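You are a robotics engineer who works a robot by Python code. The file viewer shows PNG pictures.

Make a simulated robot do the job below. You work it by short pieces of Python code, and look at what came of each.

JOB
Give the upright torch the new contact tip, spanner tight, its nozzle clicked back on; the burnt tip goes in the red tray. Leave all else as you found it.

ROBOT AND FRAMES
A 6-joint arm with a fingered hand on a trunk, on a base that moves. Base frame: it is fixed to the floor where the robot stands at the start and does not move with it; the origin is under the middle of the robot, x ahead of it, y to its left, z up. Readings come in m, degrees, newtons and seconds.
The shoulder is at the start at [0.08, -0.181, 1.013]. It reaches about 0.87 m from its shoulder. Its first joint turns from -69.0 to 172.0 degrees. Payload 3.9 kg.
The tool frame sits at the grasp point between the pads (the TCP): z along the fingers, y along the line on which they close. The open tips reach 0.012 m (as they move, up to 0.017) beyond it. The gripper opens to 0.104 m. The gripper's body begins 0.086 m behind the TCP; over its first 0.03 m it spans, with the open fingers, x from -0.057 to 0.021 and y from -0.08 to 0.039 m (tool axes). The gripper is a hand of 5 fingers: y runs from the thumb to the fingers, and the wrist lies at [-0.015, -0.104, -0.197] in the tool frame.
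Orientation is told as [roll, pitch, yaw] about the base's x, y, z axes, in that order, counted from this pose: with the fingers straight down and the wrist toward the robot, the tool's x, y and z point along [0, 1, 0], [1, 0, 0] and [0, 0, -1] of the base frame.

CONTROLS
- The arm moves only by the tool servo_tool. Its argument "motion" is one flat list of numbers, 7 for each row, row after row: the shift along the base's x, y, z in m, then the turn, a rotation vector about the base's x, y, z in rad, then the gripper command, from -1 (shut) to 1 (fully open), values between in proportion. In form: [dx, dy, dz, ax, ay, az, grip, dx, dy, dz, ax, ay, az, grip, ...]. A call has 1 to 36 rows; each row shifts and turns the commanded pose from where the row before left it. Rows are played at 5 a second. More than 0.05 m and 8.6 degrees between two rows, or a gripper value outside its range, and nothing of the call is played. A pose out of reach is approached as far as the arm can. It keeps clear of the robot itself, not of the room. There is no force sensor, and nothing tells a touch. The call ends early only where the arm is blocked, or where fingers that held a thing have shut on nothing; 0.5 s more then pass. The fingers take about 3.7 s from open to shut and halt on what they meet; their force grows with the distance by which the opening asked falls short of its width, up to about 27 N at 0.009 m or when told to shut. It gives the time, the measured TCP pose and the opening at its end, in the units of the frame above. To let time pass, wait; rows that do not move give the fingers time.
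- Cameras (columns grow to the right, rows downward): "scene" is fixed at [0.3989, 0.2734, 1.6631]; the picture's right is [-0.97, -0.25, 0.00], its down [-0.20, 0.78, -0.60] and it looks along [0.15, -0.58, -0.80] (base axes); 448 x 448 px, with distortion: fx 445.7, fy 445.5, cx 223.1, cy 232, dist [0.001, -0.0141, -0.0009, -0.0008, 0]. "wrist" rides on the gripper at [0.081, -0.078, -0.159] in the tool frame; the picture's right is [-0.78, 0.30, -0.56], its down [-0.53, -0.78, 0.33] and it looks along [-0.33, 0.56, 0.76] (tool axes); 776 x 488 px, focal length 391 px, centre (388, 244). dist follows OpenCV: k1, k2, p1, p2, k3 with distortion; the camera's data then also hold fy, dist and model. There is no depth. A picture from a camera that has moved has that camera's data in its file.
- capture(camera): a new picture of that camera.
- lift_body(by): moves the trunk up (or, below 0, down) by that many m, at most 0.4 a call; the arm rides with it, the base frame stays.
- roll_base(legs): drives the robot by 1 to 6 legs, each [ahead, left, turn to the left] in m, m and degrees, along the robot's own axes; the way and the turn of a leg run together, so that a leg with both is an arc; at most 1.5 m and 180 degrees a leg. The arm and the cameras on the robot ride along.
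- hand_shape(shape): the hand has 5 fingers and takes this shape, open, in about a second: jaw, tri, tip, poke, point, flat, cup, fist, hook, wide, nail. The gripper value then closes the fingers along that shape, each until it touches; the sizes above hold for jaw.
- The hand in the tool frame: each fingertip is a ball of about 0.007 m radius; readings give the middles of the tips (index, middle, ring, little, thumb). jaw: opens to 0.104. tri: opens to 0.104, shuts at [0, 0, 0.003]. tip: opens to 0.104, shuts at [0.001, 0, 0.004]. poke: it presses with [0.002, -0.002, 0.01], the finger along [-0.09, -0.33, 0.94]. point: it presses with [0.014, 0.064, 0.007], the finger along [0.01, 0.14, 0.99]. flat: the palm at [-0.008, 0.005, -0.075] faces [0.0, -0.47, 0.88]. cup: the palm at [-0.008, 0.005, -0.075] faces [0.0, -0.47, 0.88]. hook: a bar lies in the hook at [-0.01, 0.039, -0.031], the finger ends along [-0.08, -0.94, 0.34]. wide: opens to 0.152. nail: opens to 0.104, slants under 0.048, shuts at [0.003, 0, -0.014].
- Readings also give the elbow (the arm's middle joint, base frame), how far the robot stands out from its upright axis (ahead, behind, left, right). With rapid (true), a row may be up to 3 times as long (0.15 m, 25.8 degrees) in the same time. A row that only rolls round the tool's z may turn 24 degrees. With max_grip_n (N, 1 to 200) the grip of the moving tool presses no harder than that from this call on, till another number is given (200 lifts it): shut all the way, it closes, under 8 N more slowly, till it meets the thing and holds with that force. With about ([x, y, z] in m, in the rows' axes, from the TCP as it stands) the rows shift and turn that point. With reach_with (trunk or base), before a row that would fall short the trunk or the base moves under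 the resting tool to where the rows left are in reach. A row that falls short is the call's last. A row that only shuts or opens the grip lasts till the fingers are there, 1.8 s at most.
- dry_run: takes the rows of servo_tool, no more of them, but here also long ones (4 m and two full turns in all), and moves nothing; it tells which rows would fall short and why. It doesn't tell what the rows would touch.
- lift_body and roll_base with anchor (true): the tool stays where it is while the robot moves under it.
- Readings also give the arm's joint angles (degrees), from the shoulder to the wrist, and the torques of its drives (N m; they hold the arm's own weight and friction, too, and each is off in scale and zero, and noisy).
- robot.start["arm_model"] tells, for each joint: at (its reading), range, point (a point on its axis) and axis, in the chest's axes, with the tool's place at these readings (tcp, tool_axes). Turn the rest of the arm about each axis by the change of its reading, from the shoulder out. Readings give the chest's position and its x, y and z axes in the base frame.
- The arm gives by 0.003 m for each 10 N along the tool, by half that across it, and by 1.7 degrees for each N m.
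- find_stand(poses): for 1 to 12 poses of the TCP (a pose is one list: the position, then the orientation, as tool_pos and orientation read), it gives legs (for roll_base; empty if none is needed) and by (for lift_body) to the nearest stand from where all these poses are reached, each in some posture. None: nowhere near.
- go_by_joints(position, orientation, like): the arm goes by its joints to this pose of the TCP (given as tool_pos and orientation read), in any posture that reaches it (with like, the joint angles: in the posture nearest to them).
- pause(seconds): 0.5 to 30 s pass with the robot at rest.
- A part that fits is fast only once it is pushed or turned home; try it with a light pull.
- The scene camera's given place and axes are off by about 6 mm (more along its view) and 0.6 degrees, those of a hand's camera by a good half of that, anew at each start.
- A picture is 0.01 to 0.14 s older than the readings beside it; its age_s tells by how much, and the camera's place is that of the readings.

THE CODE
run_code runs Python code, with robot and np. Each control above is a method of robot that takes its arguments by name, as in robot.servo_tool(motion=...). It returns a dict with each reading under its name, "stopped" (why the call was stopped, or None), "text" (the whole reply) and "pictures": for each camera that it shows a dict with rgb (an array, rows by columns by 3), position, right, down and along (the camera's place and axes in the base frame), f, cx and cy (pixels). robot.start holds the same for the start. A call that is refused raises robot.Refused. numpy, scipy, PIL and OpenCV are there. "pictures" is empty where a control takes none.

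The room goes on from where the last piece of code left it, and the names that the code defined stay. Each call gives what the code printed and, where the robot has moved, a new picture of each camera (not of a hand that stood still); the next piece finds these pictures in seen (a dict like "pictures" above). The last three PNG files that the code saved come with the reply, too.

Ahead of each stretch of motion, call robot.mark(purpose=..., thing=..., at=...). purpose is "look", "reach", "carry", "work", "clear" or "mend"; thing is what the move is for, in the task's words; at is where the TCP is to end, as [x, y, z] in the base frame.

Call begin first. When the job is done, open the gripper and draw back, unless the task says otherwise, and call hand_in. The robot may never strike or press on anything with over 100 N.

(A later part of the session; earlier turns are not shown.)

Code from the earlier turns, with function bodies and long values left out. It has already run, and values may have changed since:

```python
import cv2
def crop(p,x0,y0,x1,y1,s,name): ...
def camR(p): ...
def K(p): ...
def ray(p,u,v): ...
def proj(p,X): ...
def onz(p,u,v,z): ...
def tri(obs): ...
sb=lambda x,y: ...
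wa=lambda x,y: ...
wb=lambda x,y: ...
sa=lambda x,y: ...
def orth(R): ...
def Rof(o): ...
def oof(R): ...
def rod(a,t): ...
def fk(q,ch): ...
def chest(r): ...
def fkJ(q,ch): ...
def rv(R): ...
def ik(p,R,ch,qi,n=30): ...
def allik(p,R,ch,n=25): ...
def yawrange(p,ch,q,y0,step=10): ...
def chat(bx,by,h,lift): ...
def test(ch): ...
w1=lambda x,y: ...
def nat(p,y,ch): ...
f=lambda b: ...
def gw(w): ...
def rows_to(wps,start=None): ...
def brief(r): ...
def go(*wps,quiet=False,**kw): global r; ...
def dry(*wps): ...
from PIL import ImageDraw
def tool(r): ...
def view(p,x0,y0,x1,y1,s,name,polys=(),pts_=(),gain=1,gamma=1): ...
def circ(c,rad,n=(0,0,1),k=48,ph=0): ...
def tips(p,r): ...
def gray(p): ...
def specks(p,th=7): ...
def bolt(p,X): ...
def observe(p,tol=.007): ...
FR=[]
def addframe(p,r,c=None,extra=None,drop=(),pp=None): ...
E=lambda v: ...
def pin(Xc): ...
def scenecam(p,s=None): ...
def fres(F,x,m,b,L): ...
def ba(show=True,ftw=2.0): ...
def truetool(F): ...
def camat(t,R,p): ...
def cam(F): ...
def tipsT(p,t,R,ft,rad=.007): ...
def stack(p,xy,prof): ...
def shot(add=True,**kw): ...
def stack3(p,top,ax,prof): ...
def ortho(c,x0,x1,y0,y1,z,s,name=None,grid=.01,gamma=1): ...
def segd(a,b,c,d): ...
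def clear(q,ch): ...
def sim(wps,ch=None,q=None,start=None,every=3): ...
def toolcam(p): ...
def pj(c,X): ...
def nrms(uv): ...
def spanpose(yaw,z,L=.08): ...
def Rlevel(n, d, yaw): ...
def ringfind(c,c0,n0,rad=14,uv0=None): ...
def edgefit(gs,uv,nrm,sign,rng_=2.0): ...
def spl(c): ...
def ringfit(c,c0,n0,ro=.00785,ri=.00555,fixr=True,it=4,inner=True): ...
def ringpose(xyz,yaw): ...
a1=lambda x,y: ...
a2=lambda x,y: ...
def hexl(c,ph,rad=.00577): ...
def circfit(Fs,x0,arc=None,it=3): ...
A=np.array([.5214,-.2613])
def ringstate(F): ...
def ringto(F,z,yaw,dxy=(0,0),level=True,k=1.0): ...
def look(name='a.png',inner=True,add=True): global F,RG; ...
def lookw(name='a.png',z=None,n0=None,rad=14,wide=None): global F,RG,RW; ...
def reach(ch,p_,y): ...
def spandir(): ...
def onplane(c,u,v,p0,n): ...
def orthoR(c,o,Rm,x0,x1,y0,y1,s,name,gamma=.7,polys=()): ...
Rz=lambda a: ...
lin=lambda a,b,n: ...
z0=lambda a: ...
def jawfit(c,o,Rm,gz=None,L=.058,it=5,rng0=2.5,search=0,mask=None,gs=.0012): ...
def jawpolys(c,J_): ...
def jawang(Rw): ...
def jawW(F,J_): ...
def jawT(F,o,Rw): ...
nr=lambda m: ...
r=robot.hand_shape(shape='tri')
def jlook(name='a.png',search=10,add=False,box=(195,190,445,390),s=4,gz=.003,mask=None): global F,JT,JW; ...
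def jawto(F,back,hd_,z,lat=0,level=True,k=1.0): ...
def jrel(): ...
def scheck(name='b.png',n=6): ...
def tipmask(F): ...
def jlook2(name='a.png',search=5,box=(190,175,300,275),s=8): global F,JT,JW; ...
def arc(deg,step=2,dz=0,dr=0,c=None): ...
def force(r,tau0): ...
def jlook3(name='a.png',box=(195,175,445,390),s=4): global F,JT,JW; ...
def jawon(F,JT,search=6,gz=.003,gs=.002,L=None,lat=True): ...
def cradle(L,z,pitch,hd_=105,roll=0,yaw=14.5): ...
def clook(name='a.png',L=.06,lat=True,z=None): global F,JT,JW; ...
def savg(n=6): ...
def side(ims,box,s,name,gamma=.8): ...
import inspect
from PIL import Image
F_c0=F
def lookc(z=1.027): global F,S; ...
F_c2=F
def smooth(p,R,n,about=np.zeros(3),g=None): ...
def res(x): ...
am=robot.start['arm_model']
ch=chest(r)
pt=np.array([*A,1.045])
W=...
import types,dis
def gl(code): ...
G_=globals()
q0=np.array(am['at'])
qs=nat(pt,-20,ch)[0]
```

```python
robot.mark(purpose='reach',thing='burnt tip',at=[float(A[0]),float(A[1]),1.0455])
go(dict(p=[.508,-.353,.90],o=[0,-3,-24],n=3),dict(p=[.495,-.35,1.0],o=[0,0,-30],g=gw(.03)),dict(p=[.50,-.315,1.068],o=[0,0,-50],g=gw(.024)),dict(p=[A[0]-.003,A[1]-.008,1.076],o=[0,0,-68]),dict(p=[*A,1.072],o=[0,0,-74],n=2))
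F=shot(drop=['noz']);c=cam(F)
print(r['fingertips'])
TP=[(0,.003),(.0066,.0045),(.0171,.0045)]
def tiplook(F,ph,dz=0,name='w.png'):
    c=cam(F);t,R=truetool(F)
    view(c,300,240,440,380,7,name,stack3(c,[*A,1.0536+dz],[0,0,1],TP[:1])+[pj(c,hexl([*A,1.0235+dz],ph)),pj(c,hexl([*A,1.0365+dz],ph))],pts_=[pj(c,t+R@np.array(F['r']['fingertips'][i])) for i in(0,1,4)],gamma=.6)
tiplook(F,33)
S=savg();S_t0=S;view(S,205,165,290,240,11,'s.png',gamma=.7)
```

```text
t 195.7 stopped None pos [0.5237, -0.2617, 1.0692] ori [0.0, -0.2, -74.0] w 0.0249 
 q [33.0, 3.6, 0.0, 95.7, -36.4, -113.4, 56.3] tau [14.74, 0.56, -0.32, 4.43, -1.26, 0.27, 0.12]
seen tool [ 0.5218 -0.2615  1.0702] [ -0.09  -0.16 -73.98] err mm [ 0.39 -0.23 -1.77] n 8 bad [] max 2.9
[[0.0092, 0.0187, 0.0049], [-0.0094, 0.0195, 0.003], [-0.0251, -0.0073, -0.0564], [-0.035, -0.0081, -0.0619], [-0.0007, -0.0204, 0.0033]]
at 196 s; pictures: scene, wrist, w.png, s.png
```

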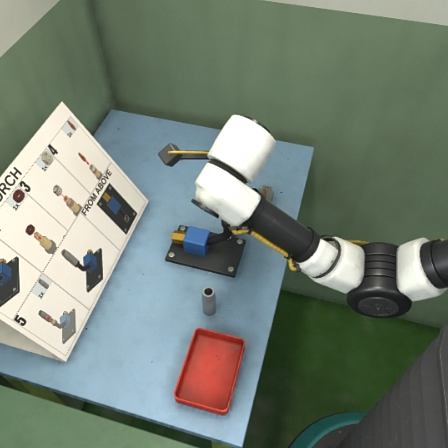

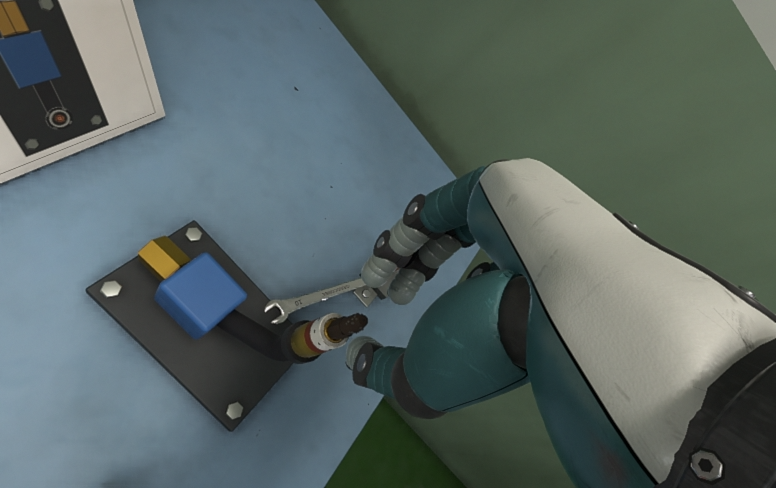

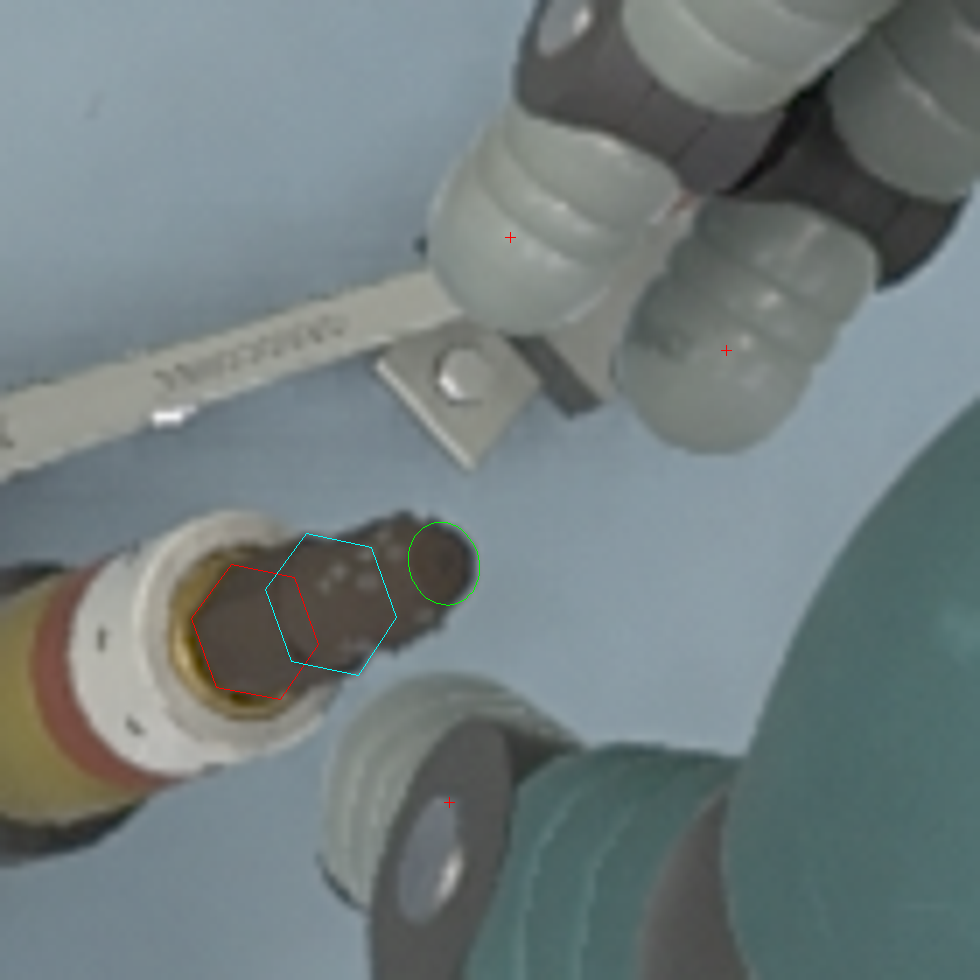

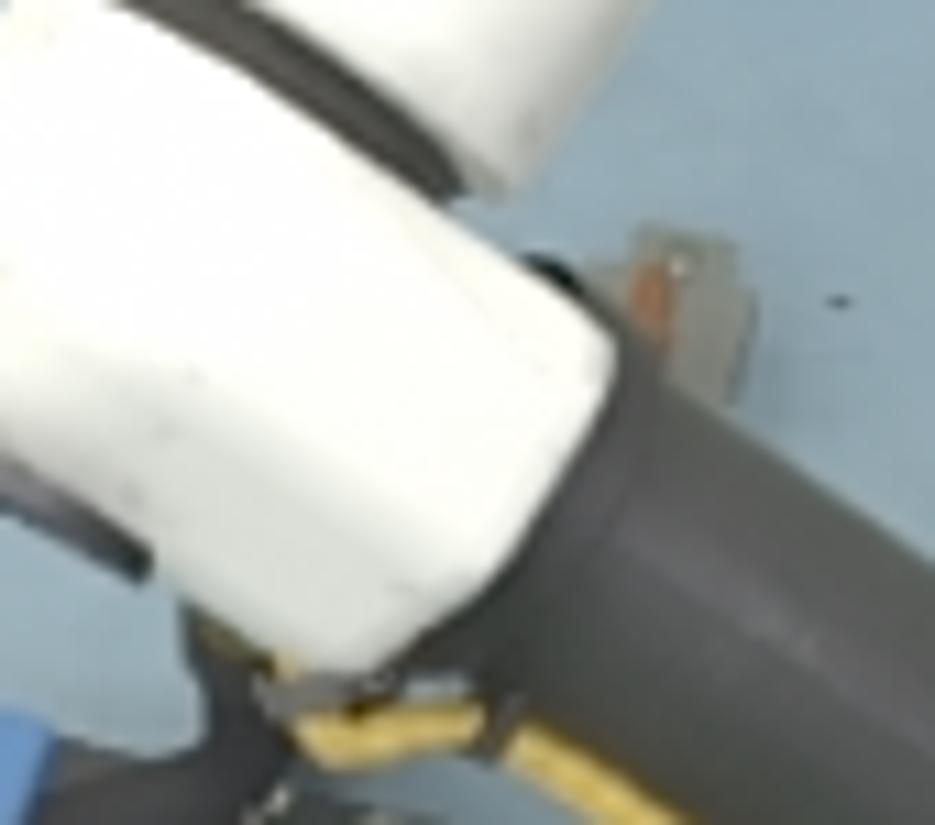

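```python
GP=np.array([-.0002,.0013,.003])
def ontip(yaw,z,off=(0,0)):
    Rr=Rof([0,0,yaw]);return dict(p=np.array([A[0]+off[0],A[1]+off[1],z])-Rr@GP,R=Rr)
go(dict(ontip(-74,1.0435,(-.0004,0)),n=4,g=gw(.018)),dict(g=-1,gnow=True,n=1),max_grip_n=7)
F=shot(drop=['noz']);print(r['fingertips']);tiplook(F,33);F_g0=F;TAU0=np.array(r['joint torques'])
```

```text
t 198.8 stopped None pos [0.522, -0.2599, 1.0459] ori [0.0, -0.2, -73.9] w 0.0049 
 q [30.3, 3.3, 0.0, 94.9, -35.9, -110.5, 58.5] tau [14.7, 1.04, -0.24, 4.18, -0.86, 0.14, 0.13]
seen tool [ 0.5214 -0.2609  1.0456] [ -0.06  -0.23 -73.85] err mm [ 0.6  -0.91 -0.87] n 8 bad [] max 3.2
[[0.0084, 0.0049, 0.0032], [-0.009, 0.0053, 0.0043], [-0.0237, -0.0082, -0.0622], [-0.0358, -0.0073, -0.0684], [0.001, -0.0096, 0.0013]]
at 199 s; pictures: scene, wrist, w.png
```

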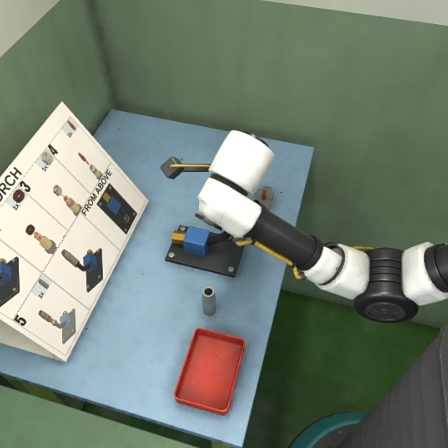

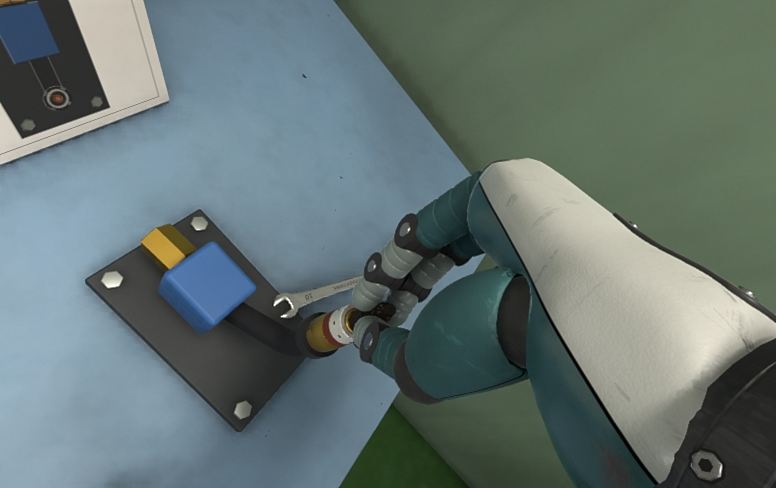

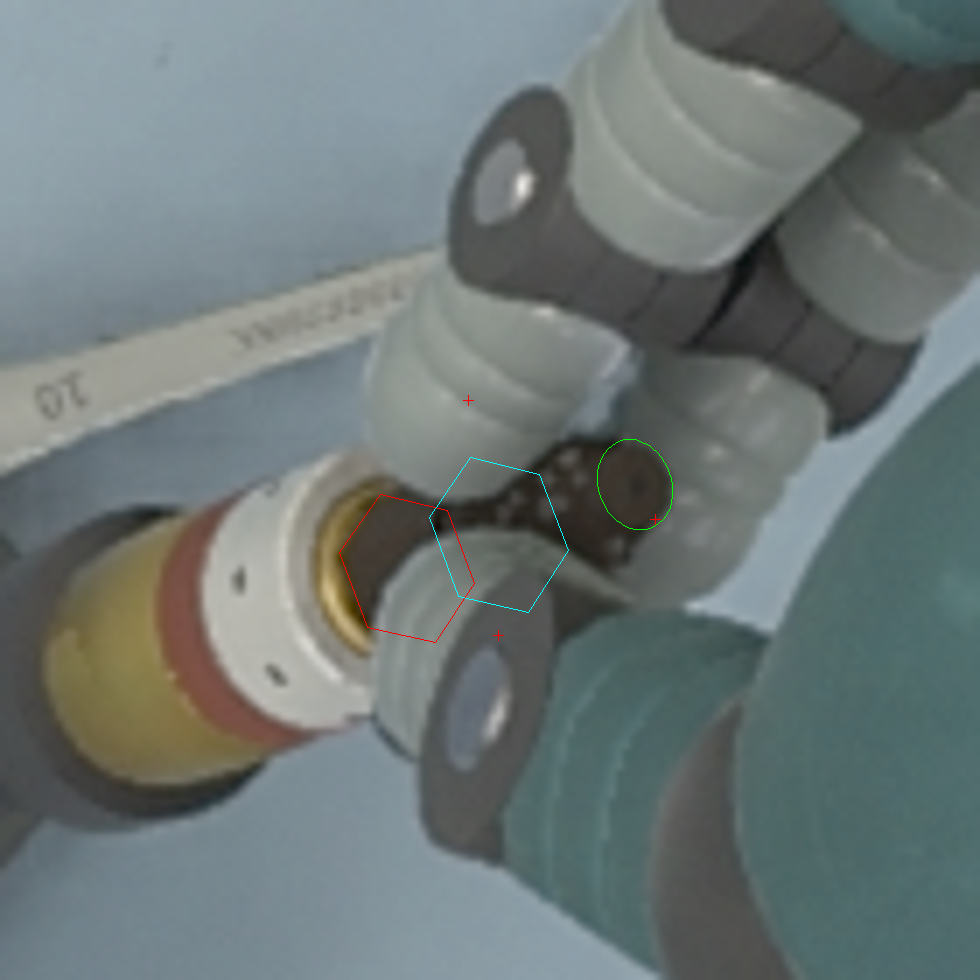

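```python
GP=np.array([-.0002,.0008,.003])
def stroke(y0,y1,z0,z1,n=22,off=(-.0004,0),g=None):
    out=[]
    for i in range(1,n+1):
        s=i/n;s=.65*s+.35*s*s*(3-2*s);w=dict(ontip(y0+(y1-y0)*s,z0+(z1-z0)*s,off),n=1)
        if g is not None:w.update(g=g,gnow=True)
        out.append(w)
    return out
w=stroke(-74,76,1.0435,1.0443)
robot.mark(purpose='work',thing='burnt tip',at=[float(x) for x in w[-1]['p']])
go(*w,max_grip_n=6)
F=shot(drop=['noz']);print(r['fingertips']);tiplook(F,3);F_g1=F
S=savg();view(S,205,165,265,230,14,'s.png',gamma=.7)
```

```text
t 203.7 stopped None pos [0.5221, -0.2613, 1.0458] ori [-0.2, -0.4, 76.1] w 0.0036 
 q [33.1, 38.1, 0.0, 89.9, 75.0, -106.2, -56.9] tau [13.79, 6.51, -0.07, 3.73, -0.2, 0.15, 0.08]
seen tool [ 0.5223 -0.2609  1.0458] [-0.27 -0.38 75.99] err mm [ 1.7   1.13 -1.54] n 9 bad [] max 2.8
[[0.0083, 0.0057, 0.0032], [-0.0094, 0.0052, 0.0044], [-0.0245, -0.0039, -0.0663], [-0.0371, -0.0058, -0.0695], [0.002, -0.0104, 0.0026]]
at 204 s; pictures: scene, wrist, w.png, s.png
```

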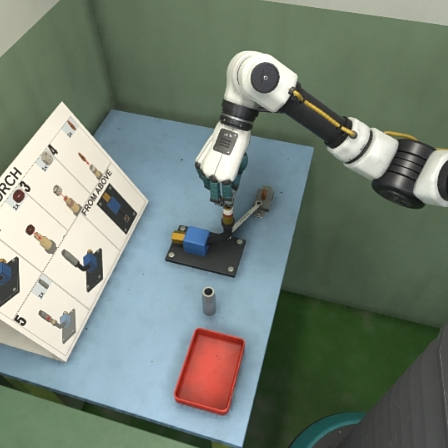

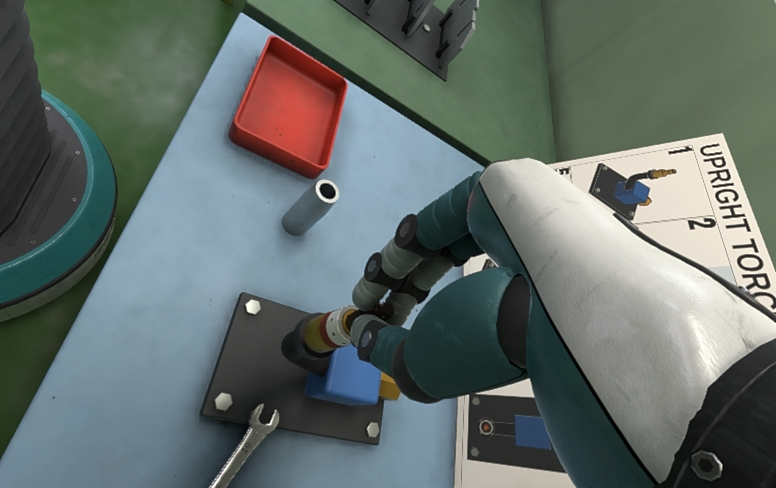

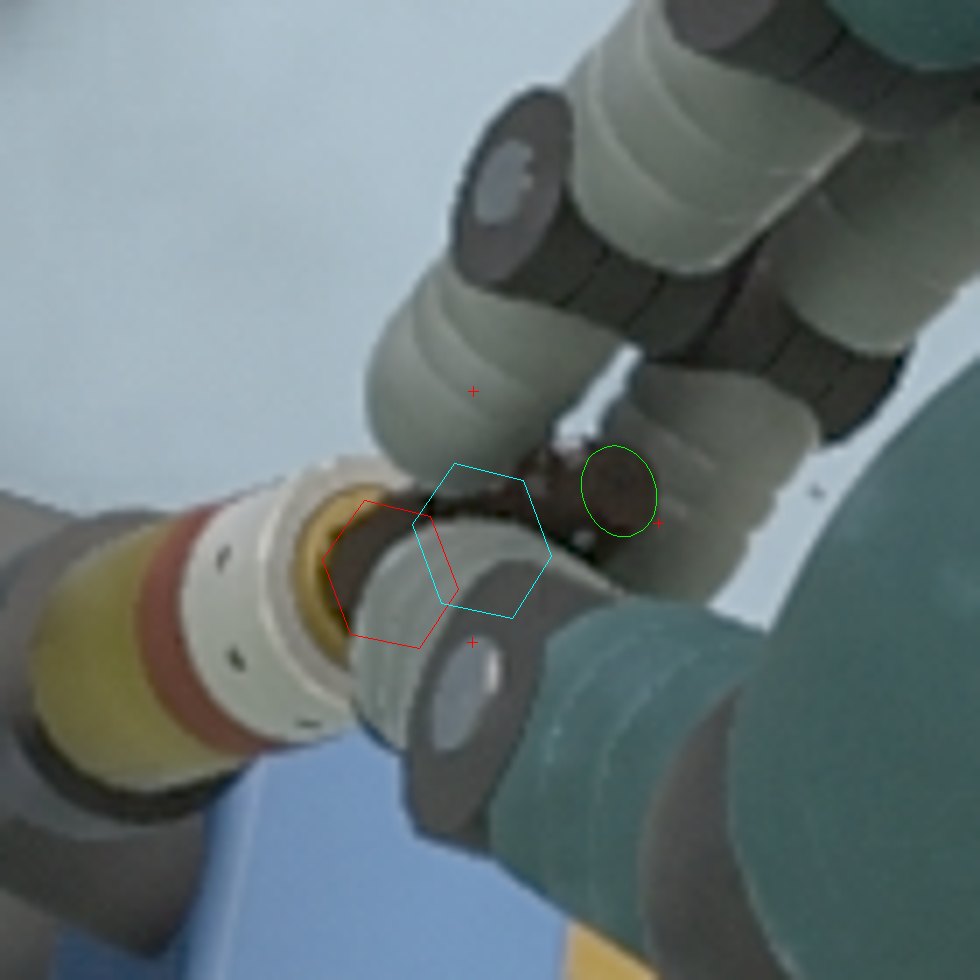

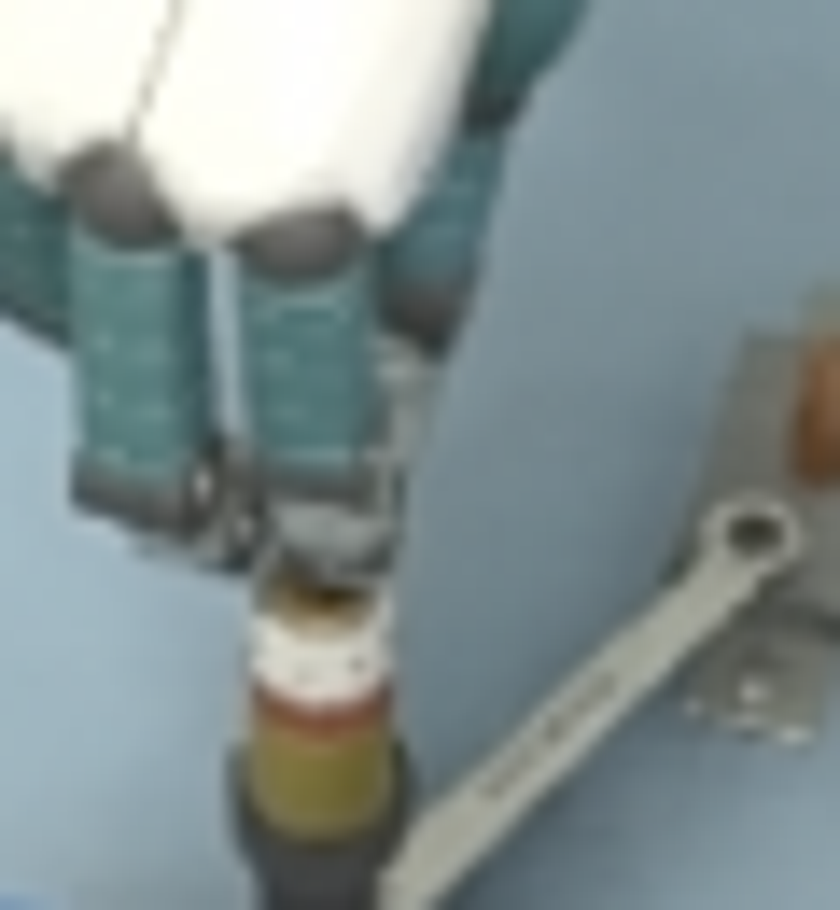

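```python
def topfit(F,dz=0):
    c=cam(F);M=pj(c,circ([*A,1.0536+dz],.003,k=40)[:-1]);return M.mean(0)
def unwrap(F,dz=0,dr=.0004,avg=None):
    c=cam(F);th=np.radians(np.arange(0,360,.5));zs=np.arange(1.0536,1.022,-.0002)
    rr=np.interp(zs,[1.02,1.0364,1.0366,1.047,1.0536],[.0053,.0053,.0045,.0045,.003])+dr
    P=np.stack([A[0]+np.outer(rr,np.cos(th)),A[1]+np.outer(rr,np.sin(th)),np.outer(zs+dz,np.ones_like(th))],-1)
    Xc=(P-c['position'])@camR(c);uv=(Xc[...,:2]/Xc[...,2:]*c['f']+[c['cx'],c['cy']]).astype(np.float32)
    a=cv2.remap(c['rgb'].astype(np.float32),uv[...,0],uv[...,1],cv2.INTER_CUBIC)
    nz=np.where(zs>1.047,.227,0)[:,None]*np.ones_like(th);Nn=np.stack([np.cos(th)+0*nz,np.sin(th)+0*nz,nz],-1)
    v=c['position']-P;vis=(Nn*v).sum(-1)/np.linalg.norm(v,axis=-1)>-.02
    return (np.clip(a/255.,0,1)**.6*255*1.3).clip(0,255)*vis[...,None]
def strips(Fs,name='u.png',dzs=None):
    im=Image.fromarray(np.vstack([unwrap(F,0 if dzs is None else dzs[i]) for i,F in enumerate(Fs)]).astype(np.uint8));im=im.resize((1440,int(im.height*1.5)),Image.BICUBIC);d=ImageDraw.Draw(im)
    for a in range(0,360,30):
        for k in range(len(Fs)): d.text((a*4,k*im.height/len(Fs)),'|%d'%a,fill='yellow')
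    im.save(name)
F_t0=FR[-3]
strips([F_c0,F_c2,F_t0,F_g0,F_g1])
```

```text
at 204 s; pictures: u.png
```

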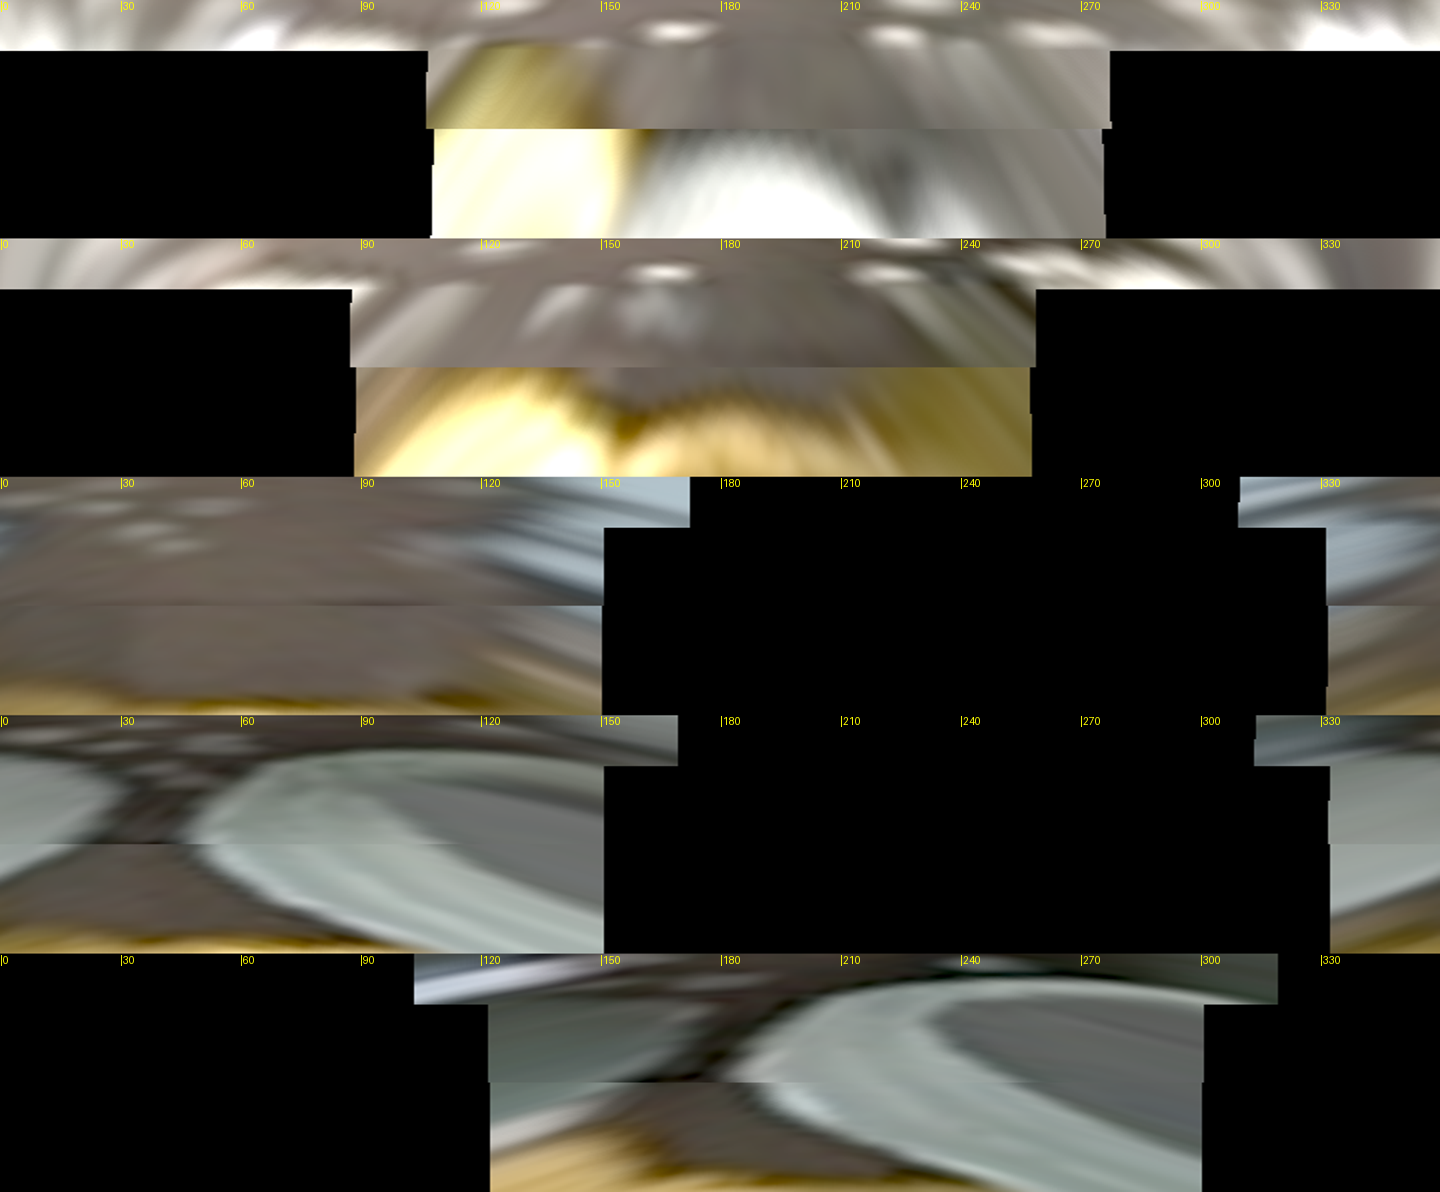

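```python
def ontip(yaw,z,off=(0,0)):
    Rr=Rof([0,0,yaw]);e=np.array([np.interp(yaw,[-74,18,76],v) for v in ([.0005,.0004,.0013],[-.0006,.0009,.001],[-.001,-.0007,-.0013])])
    return dict(p=np.array([A[0]+off[0],A[1]+off[1],z])-Rr@GP-e,R=Rr)
def stroke(y0,y1,z0,z1,n=22,off=(0,0),g=None):
    out=[]
    for i in range(1,n+1):
        s=i/n;s=.65*s+.35*s*s*(3-2*s);w=dict(ontip(y0+(y1-y0)*s,z0+(z1-z0)*s,off),n=1)
        if g is not None:w.update(g=g,gnow=True)
        out.append(w)
    return out
w=stroke(76,-50,1.043,1.036,14)
robot.mark(purpose='reach',thing='burnt tip',at=[float(x) for x in ontip(-50,1.032)['p']])
go(dict(g=gw(.022),gnow=True,n=1),*w,dict(ontip(-50,1.0322),n=2))
F=shot(drop=['noz']);print(r['fingertips']);tiplook(F,45);F_g2=F
strips([F_t0,F_g0,F_g2])
```

```text
t 208.0 stopped None pos [0.5211, -0.2595, 1.036] ori [0.1, -0.1, -50.0] w 0.0242 
 q [23.8, 7.6, 0.0, 104.7, -22.0, -103.1, 41.8] tau [13.18, 1.92, -0.28, 4.44, -1.17, 0.36, 0.04]
seen tool [ 0.5218 -0.2601  1.0352] [  0.1   -0.01 -49.89] err mm [ 1.21  0.23 -0.96] n 8 bad [] max 2.0
[[0.0088, 0.0175, 0.003], [-0.0092, 0.0181, 0.0038], [-0.0247, -0.0072, -0.056], [-0.036, -0.0087, -0.0621], [0.0007, -0.0188, 0.0031]]
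at 208 s; pictures: scene, wrist, w.png, u.png
```

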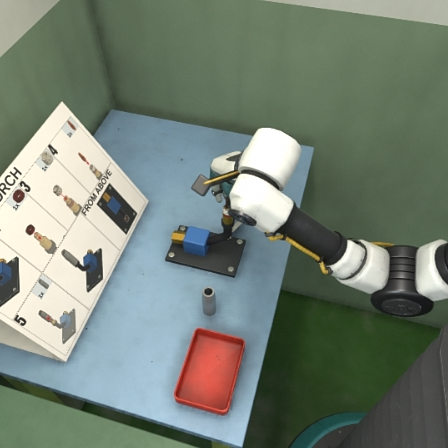

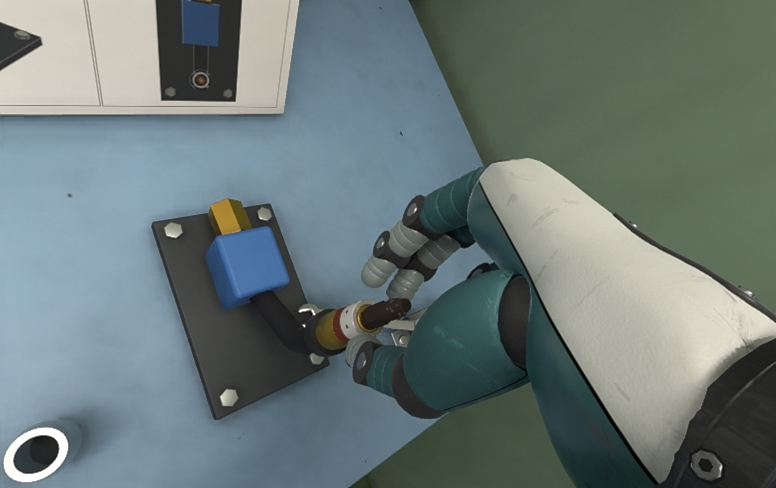

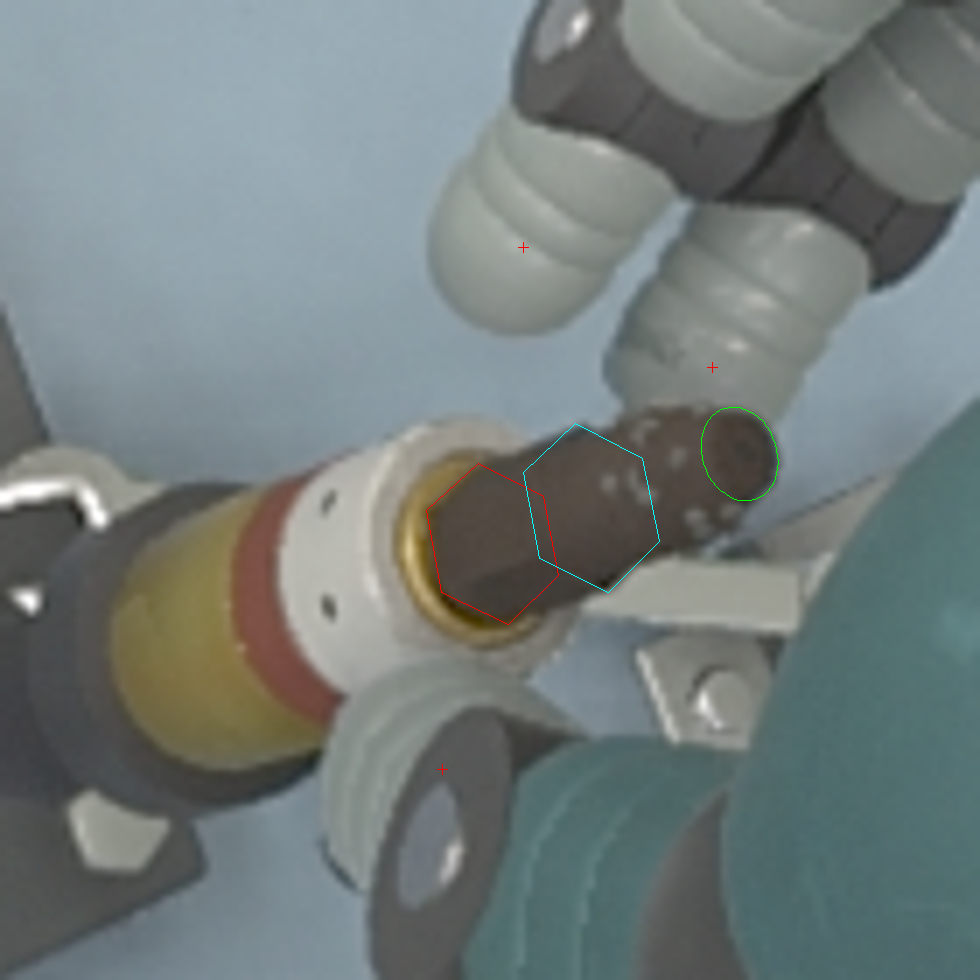

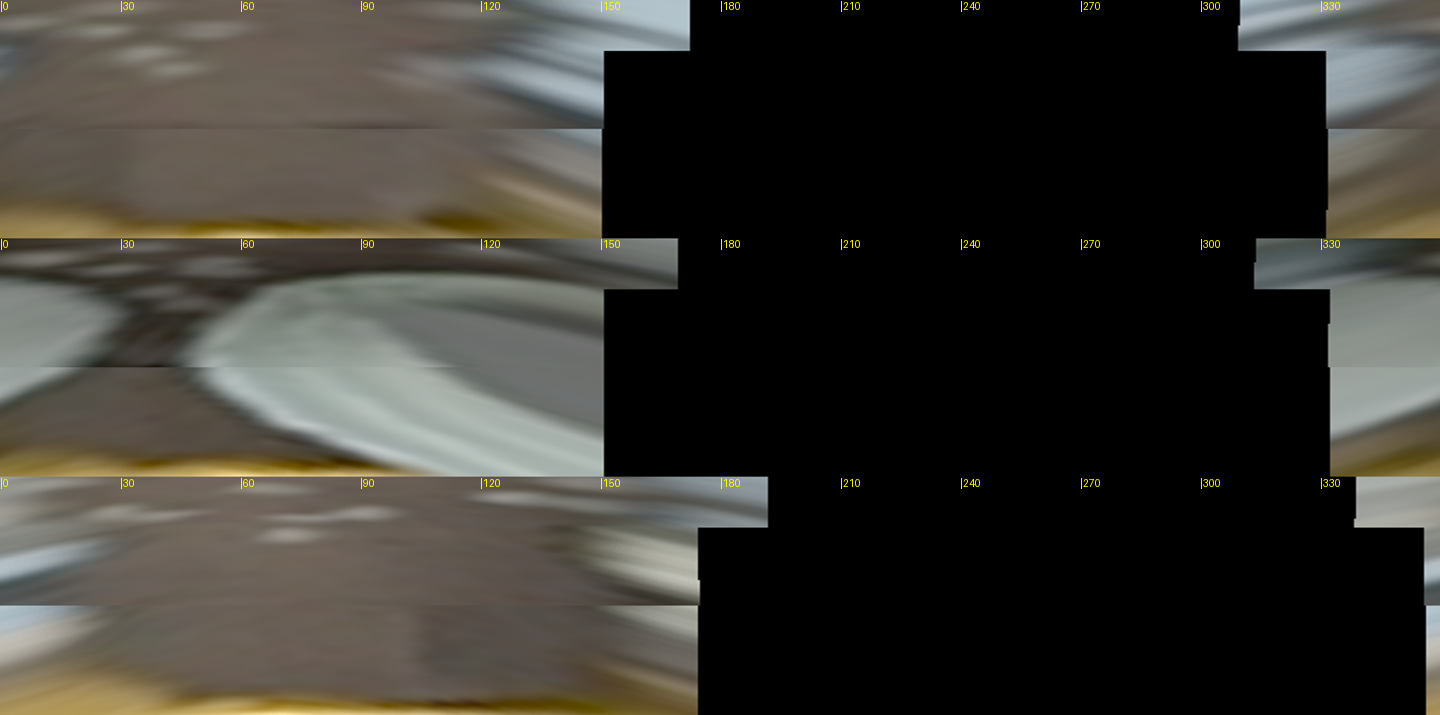

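```python
w=stroke(-50,76,1.0322,1.0338,18)
robot.mark(purpose='work',thing='burnt tip',at=[float(x) for x in w[-1]['p']])
go(dict(g=-1,gnow=True,n=1),max_grip_n=8)
Fa=shot(drop=['noz']);print(r['fingertips']);tiplook(Fa,45,name='a.png')
go(*w)
F=shot(drop=['noz']);print(r['fingertips']);tiplook(F,45);F_g3=F
strips([F_t0,F_g2,Fa,F])
```

```text
t 209.8 stopped None pos [0.5208, -0.2595, 1.0358] ori [0.1, 0.1, -49.8] w 0.0037 
 q [23.8, 7.6, 0.0, 104.7, -22.0, -103.0, 41.7] tau [13.9, 2.07, -0.32, 4.33, -0.97, 0.44, 0.14]
seen tool [ 0.5215 -0.2602  1.035 ] [  0.07   0.   -49.8 ] err mm [ 0.97  0.18 -1.11] n 8 bad [] max 1.8
[[0.0076, 0.0053, 0.0044], [-0.0075, 0.0092, 0.0039], [-0.0239, -0.0078, -0.0596], [-0.0365, -0.0082, -0.0651], [-0.0001, -0.0099, 0.0022]]
t 214.0 stopped None pos [0.522, -0.2626, 1.0349] ori [-0.3, -0.1, 76.2] w 0.0015 
 q [32.2, 37.8, 0.0, 89.6, 74.1, -105.5, -58.1] tau [15.32, 6.29, -0.97, 3.57, -0.49, 0.04, 0.11]
seen tool [ 0.5213 -0.2617  1.0355] [-0.29 -0.05 76.13] err mm [ 1.59  1.3  -2.61] n 9 bad [] max 4.3
[[0.0085, 0.0047, 0.0033], [-0.008, 0.0084, 0.0036], [-0.0254, -0.0043, -0.0663], [-0.0372, -0.0054, -0.0699], [0.0009, -0.009, 0.0032]]
at 214 s; pictures: scene, wrist, a.png, w.png, u.png
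```

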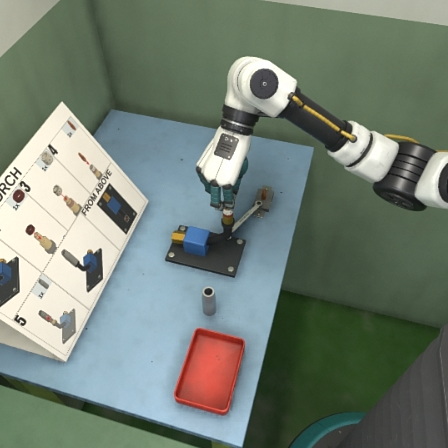

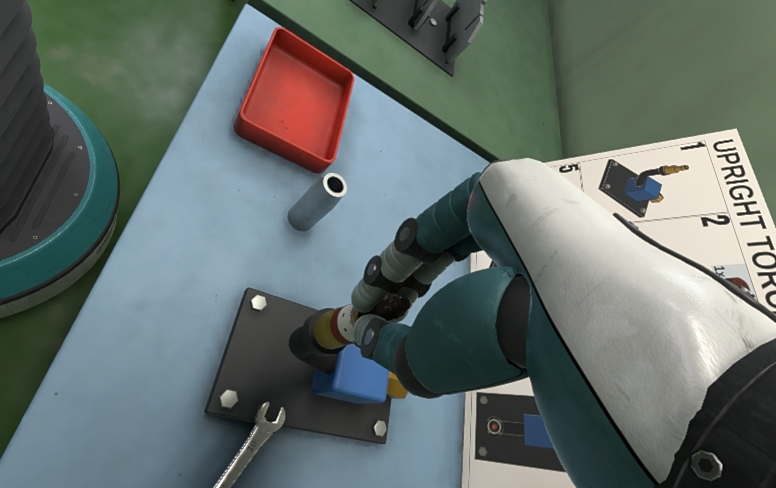

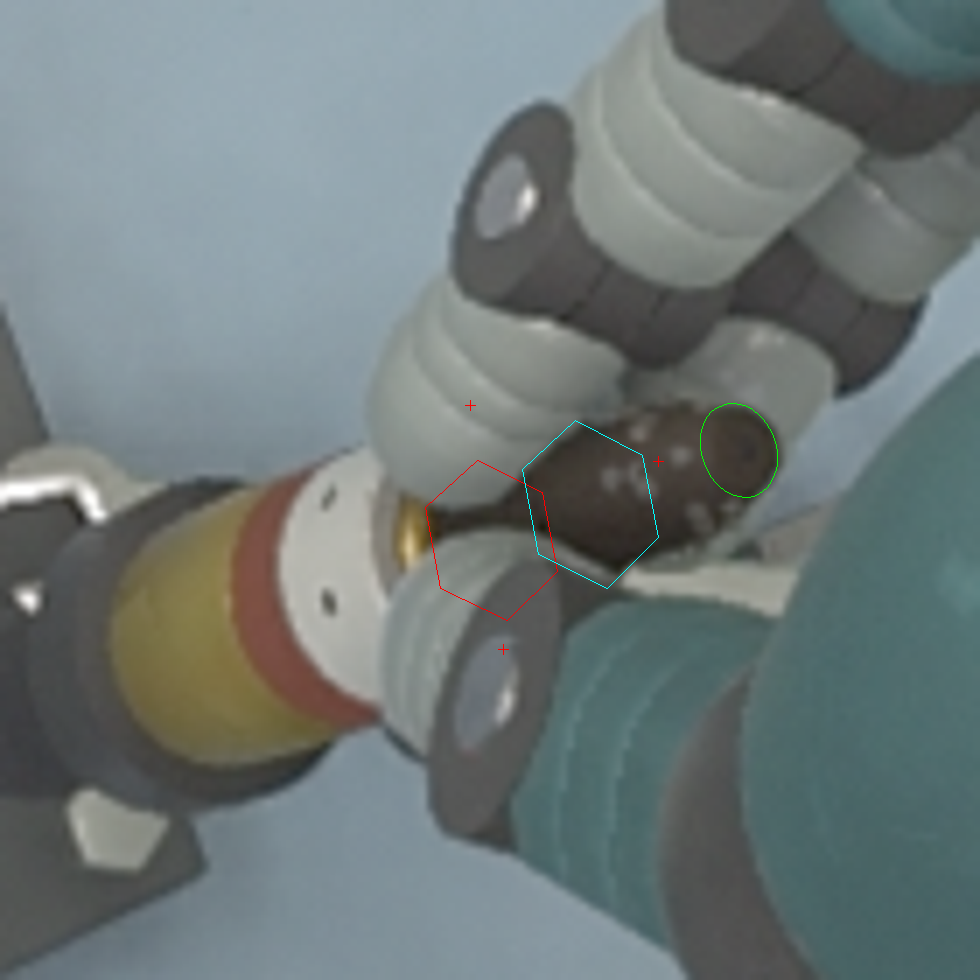

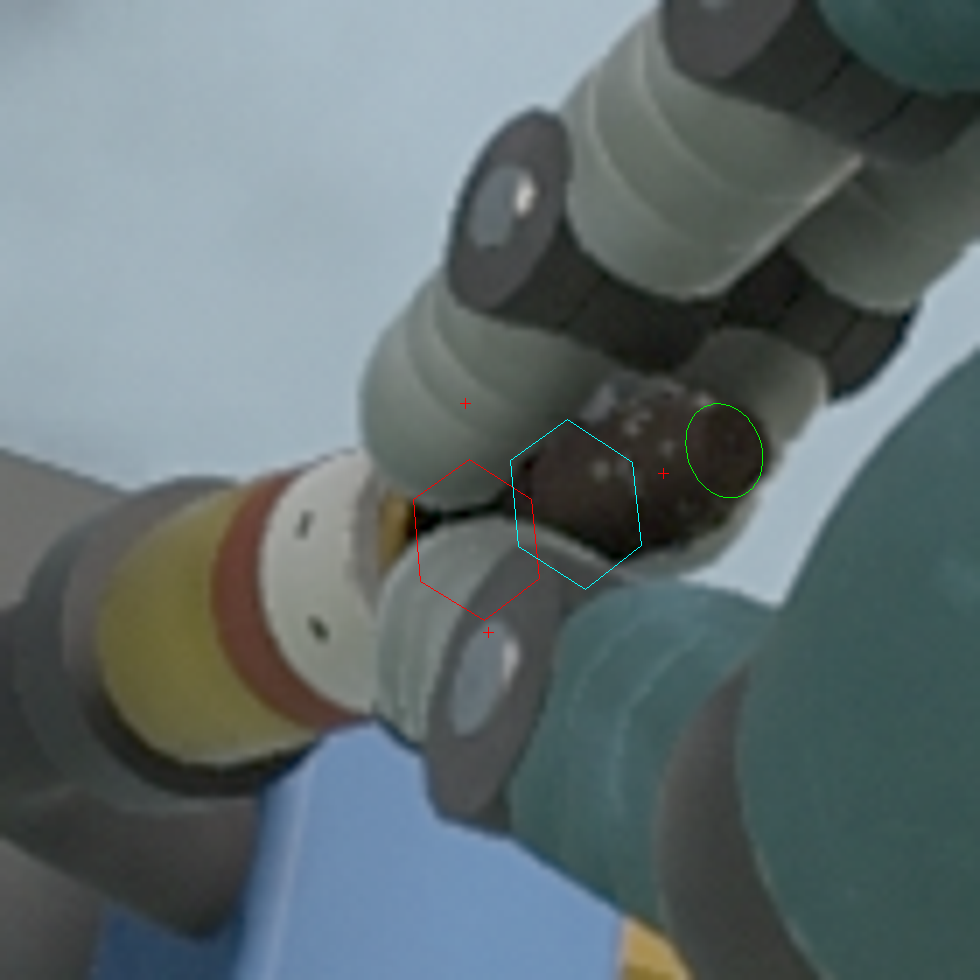

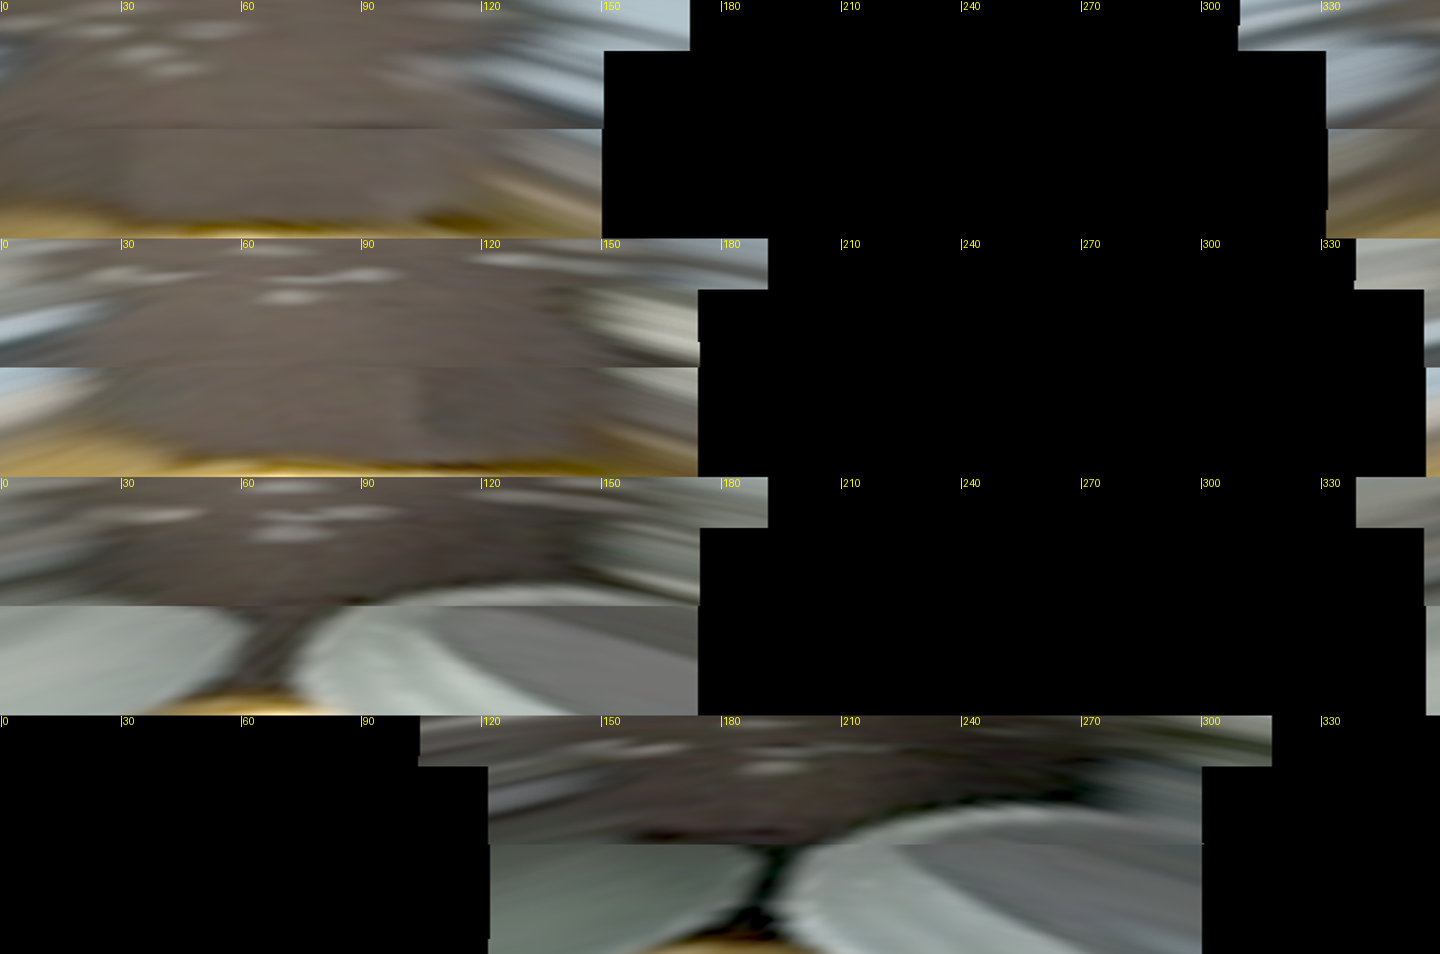

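```python
def axprof(F):
    # colours along the picture of the torch axis, by height on the axis
    c=cam(F);zs=np.arange(.985,1.075,.0001);v=c['position'][:2]-A;v/=np.linalg.norm(v);s=np.array([-v[1],v[0],0])
    out=[]
    for l in np.arange(-.012,.0121,.0001):
        uv=pj(c,np.c_[np.tile(A,(len(zs),1)),zs]+s*l);out.append(uv)
    uv=np.array(out,np.float32);return cv2.remap(c['rgb'].astype(np.float32),uv[...,0],uv[...,1],cv2.INTER_CUBIC)
def axs(Fs,name='x.png'):
    a=np.vstack([axprof(F) for F in Fs]);im=Image.fromarray((np.clip(a/255,0,1)**.6*255).astype(np.uint8)).resize((1350,int(a.shape[0]*1.5)),Image.BICUBIC);d=ImageDraw.Draw(im)
    for k in range(len(Fs)):
        y=(k+.5)*im.height/len(Fs)
        for z in np.arange(.985,1.075,.001):
            x=(z-.985)*15000;big=round(z*1000)%5==0;d.line([x,y-(5 if big else 2),x,y+(5 if big else 2)],fill='lime')
            if big:d.text((x-12,y-170),'%.3f'%z,fill='yellow')
    im.save(name)
def shotavg(n=4,**kw):
    F=shot(**kw);F['p']=dict(F['p']);F['p']['rgb']=np.mean([F['p']['rgb']]+[robot.capture(camera='wrist')['pictures']['wrist']['rgb'] for i in range(n-1)],0).astype(np.uint8);return F
def cycle(zprev,z0,z1,y0=-74,y1=76,yprev=76,thing='burnt tip'):
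    robot.mark(purpose='reach',thing=thing,at=[float(x) for x in ontip(y0,z0)['p']])
    go(dict(g=gw(.02),gnow=True,n=1),*stroke(yprev,y0,zprev,z0,13),quiet=True)
    Fo=shot(drop=['noz'],add=False)
    robot.mark(purpose='work',thing=thing,at=[float(x) for x in ontip(y1,z1)['p']])
    go(dict(g=-1,gnow=True,n=1),*stroke(y0,y1,z0,z1,18))
    F=shot(drop=['noz'],add=False);print(r['fingertips']);return Fo,F
Fo,F=cycle(1.0338,1.0325,1.0345)
axs([F_g3,Fo,F]);strips([F_g3,Fo,F]);F_g4=F
```

```text
seen tool [ 0.5213 -0.26    1.0346] [  0.07   0.19 -74.14] err mm [ 0.4  -0.16 -1.92] n 7 bad [] max 4.4
t 223.0 stopped None pos [0.5222, -0.2638, 1.036] ori [0.0, -0.3, 75.8] w 0.0016 
 q [32.2, 37.8, 0.0, 89.5, 74.3, -105.4, -57.6] tau [15.9, 5.91, -0.21, 4.4, 0.72, 0.38, 0.12]
seen tool [ 0.5219 -0.2617  1.0352] [-0.01 -0.29 75.79] err mm [ 2.17  1.36 -3.57] n 10 bad [] max 3.4
[[0.009, 0.0051, 0.0034], [-0.0076, 0.0073, 0.004], [-0.0242, -0.0036, -0.0657], [-0.0377, -0.0047, -0.0705], [-0.0007, -0.0093, 0.0021]]
at 223 s; pictures: scene, wrist, x.png, u.png
```

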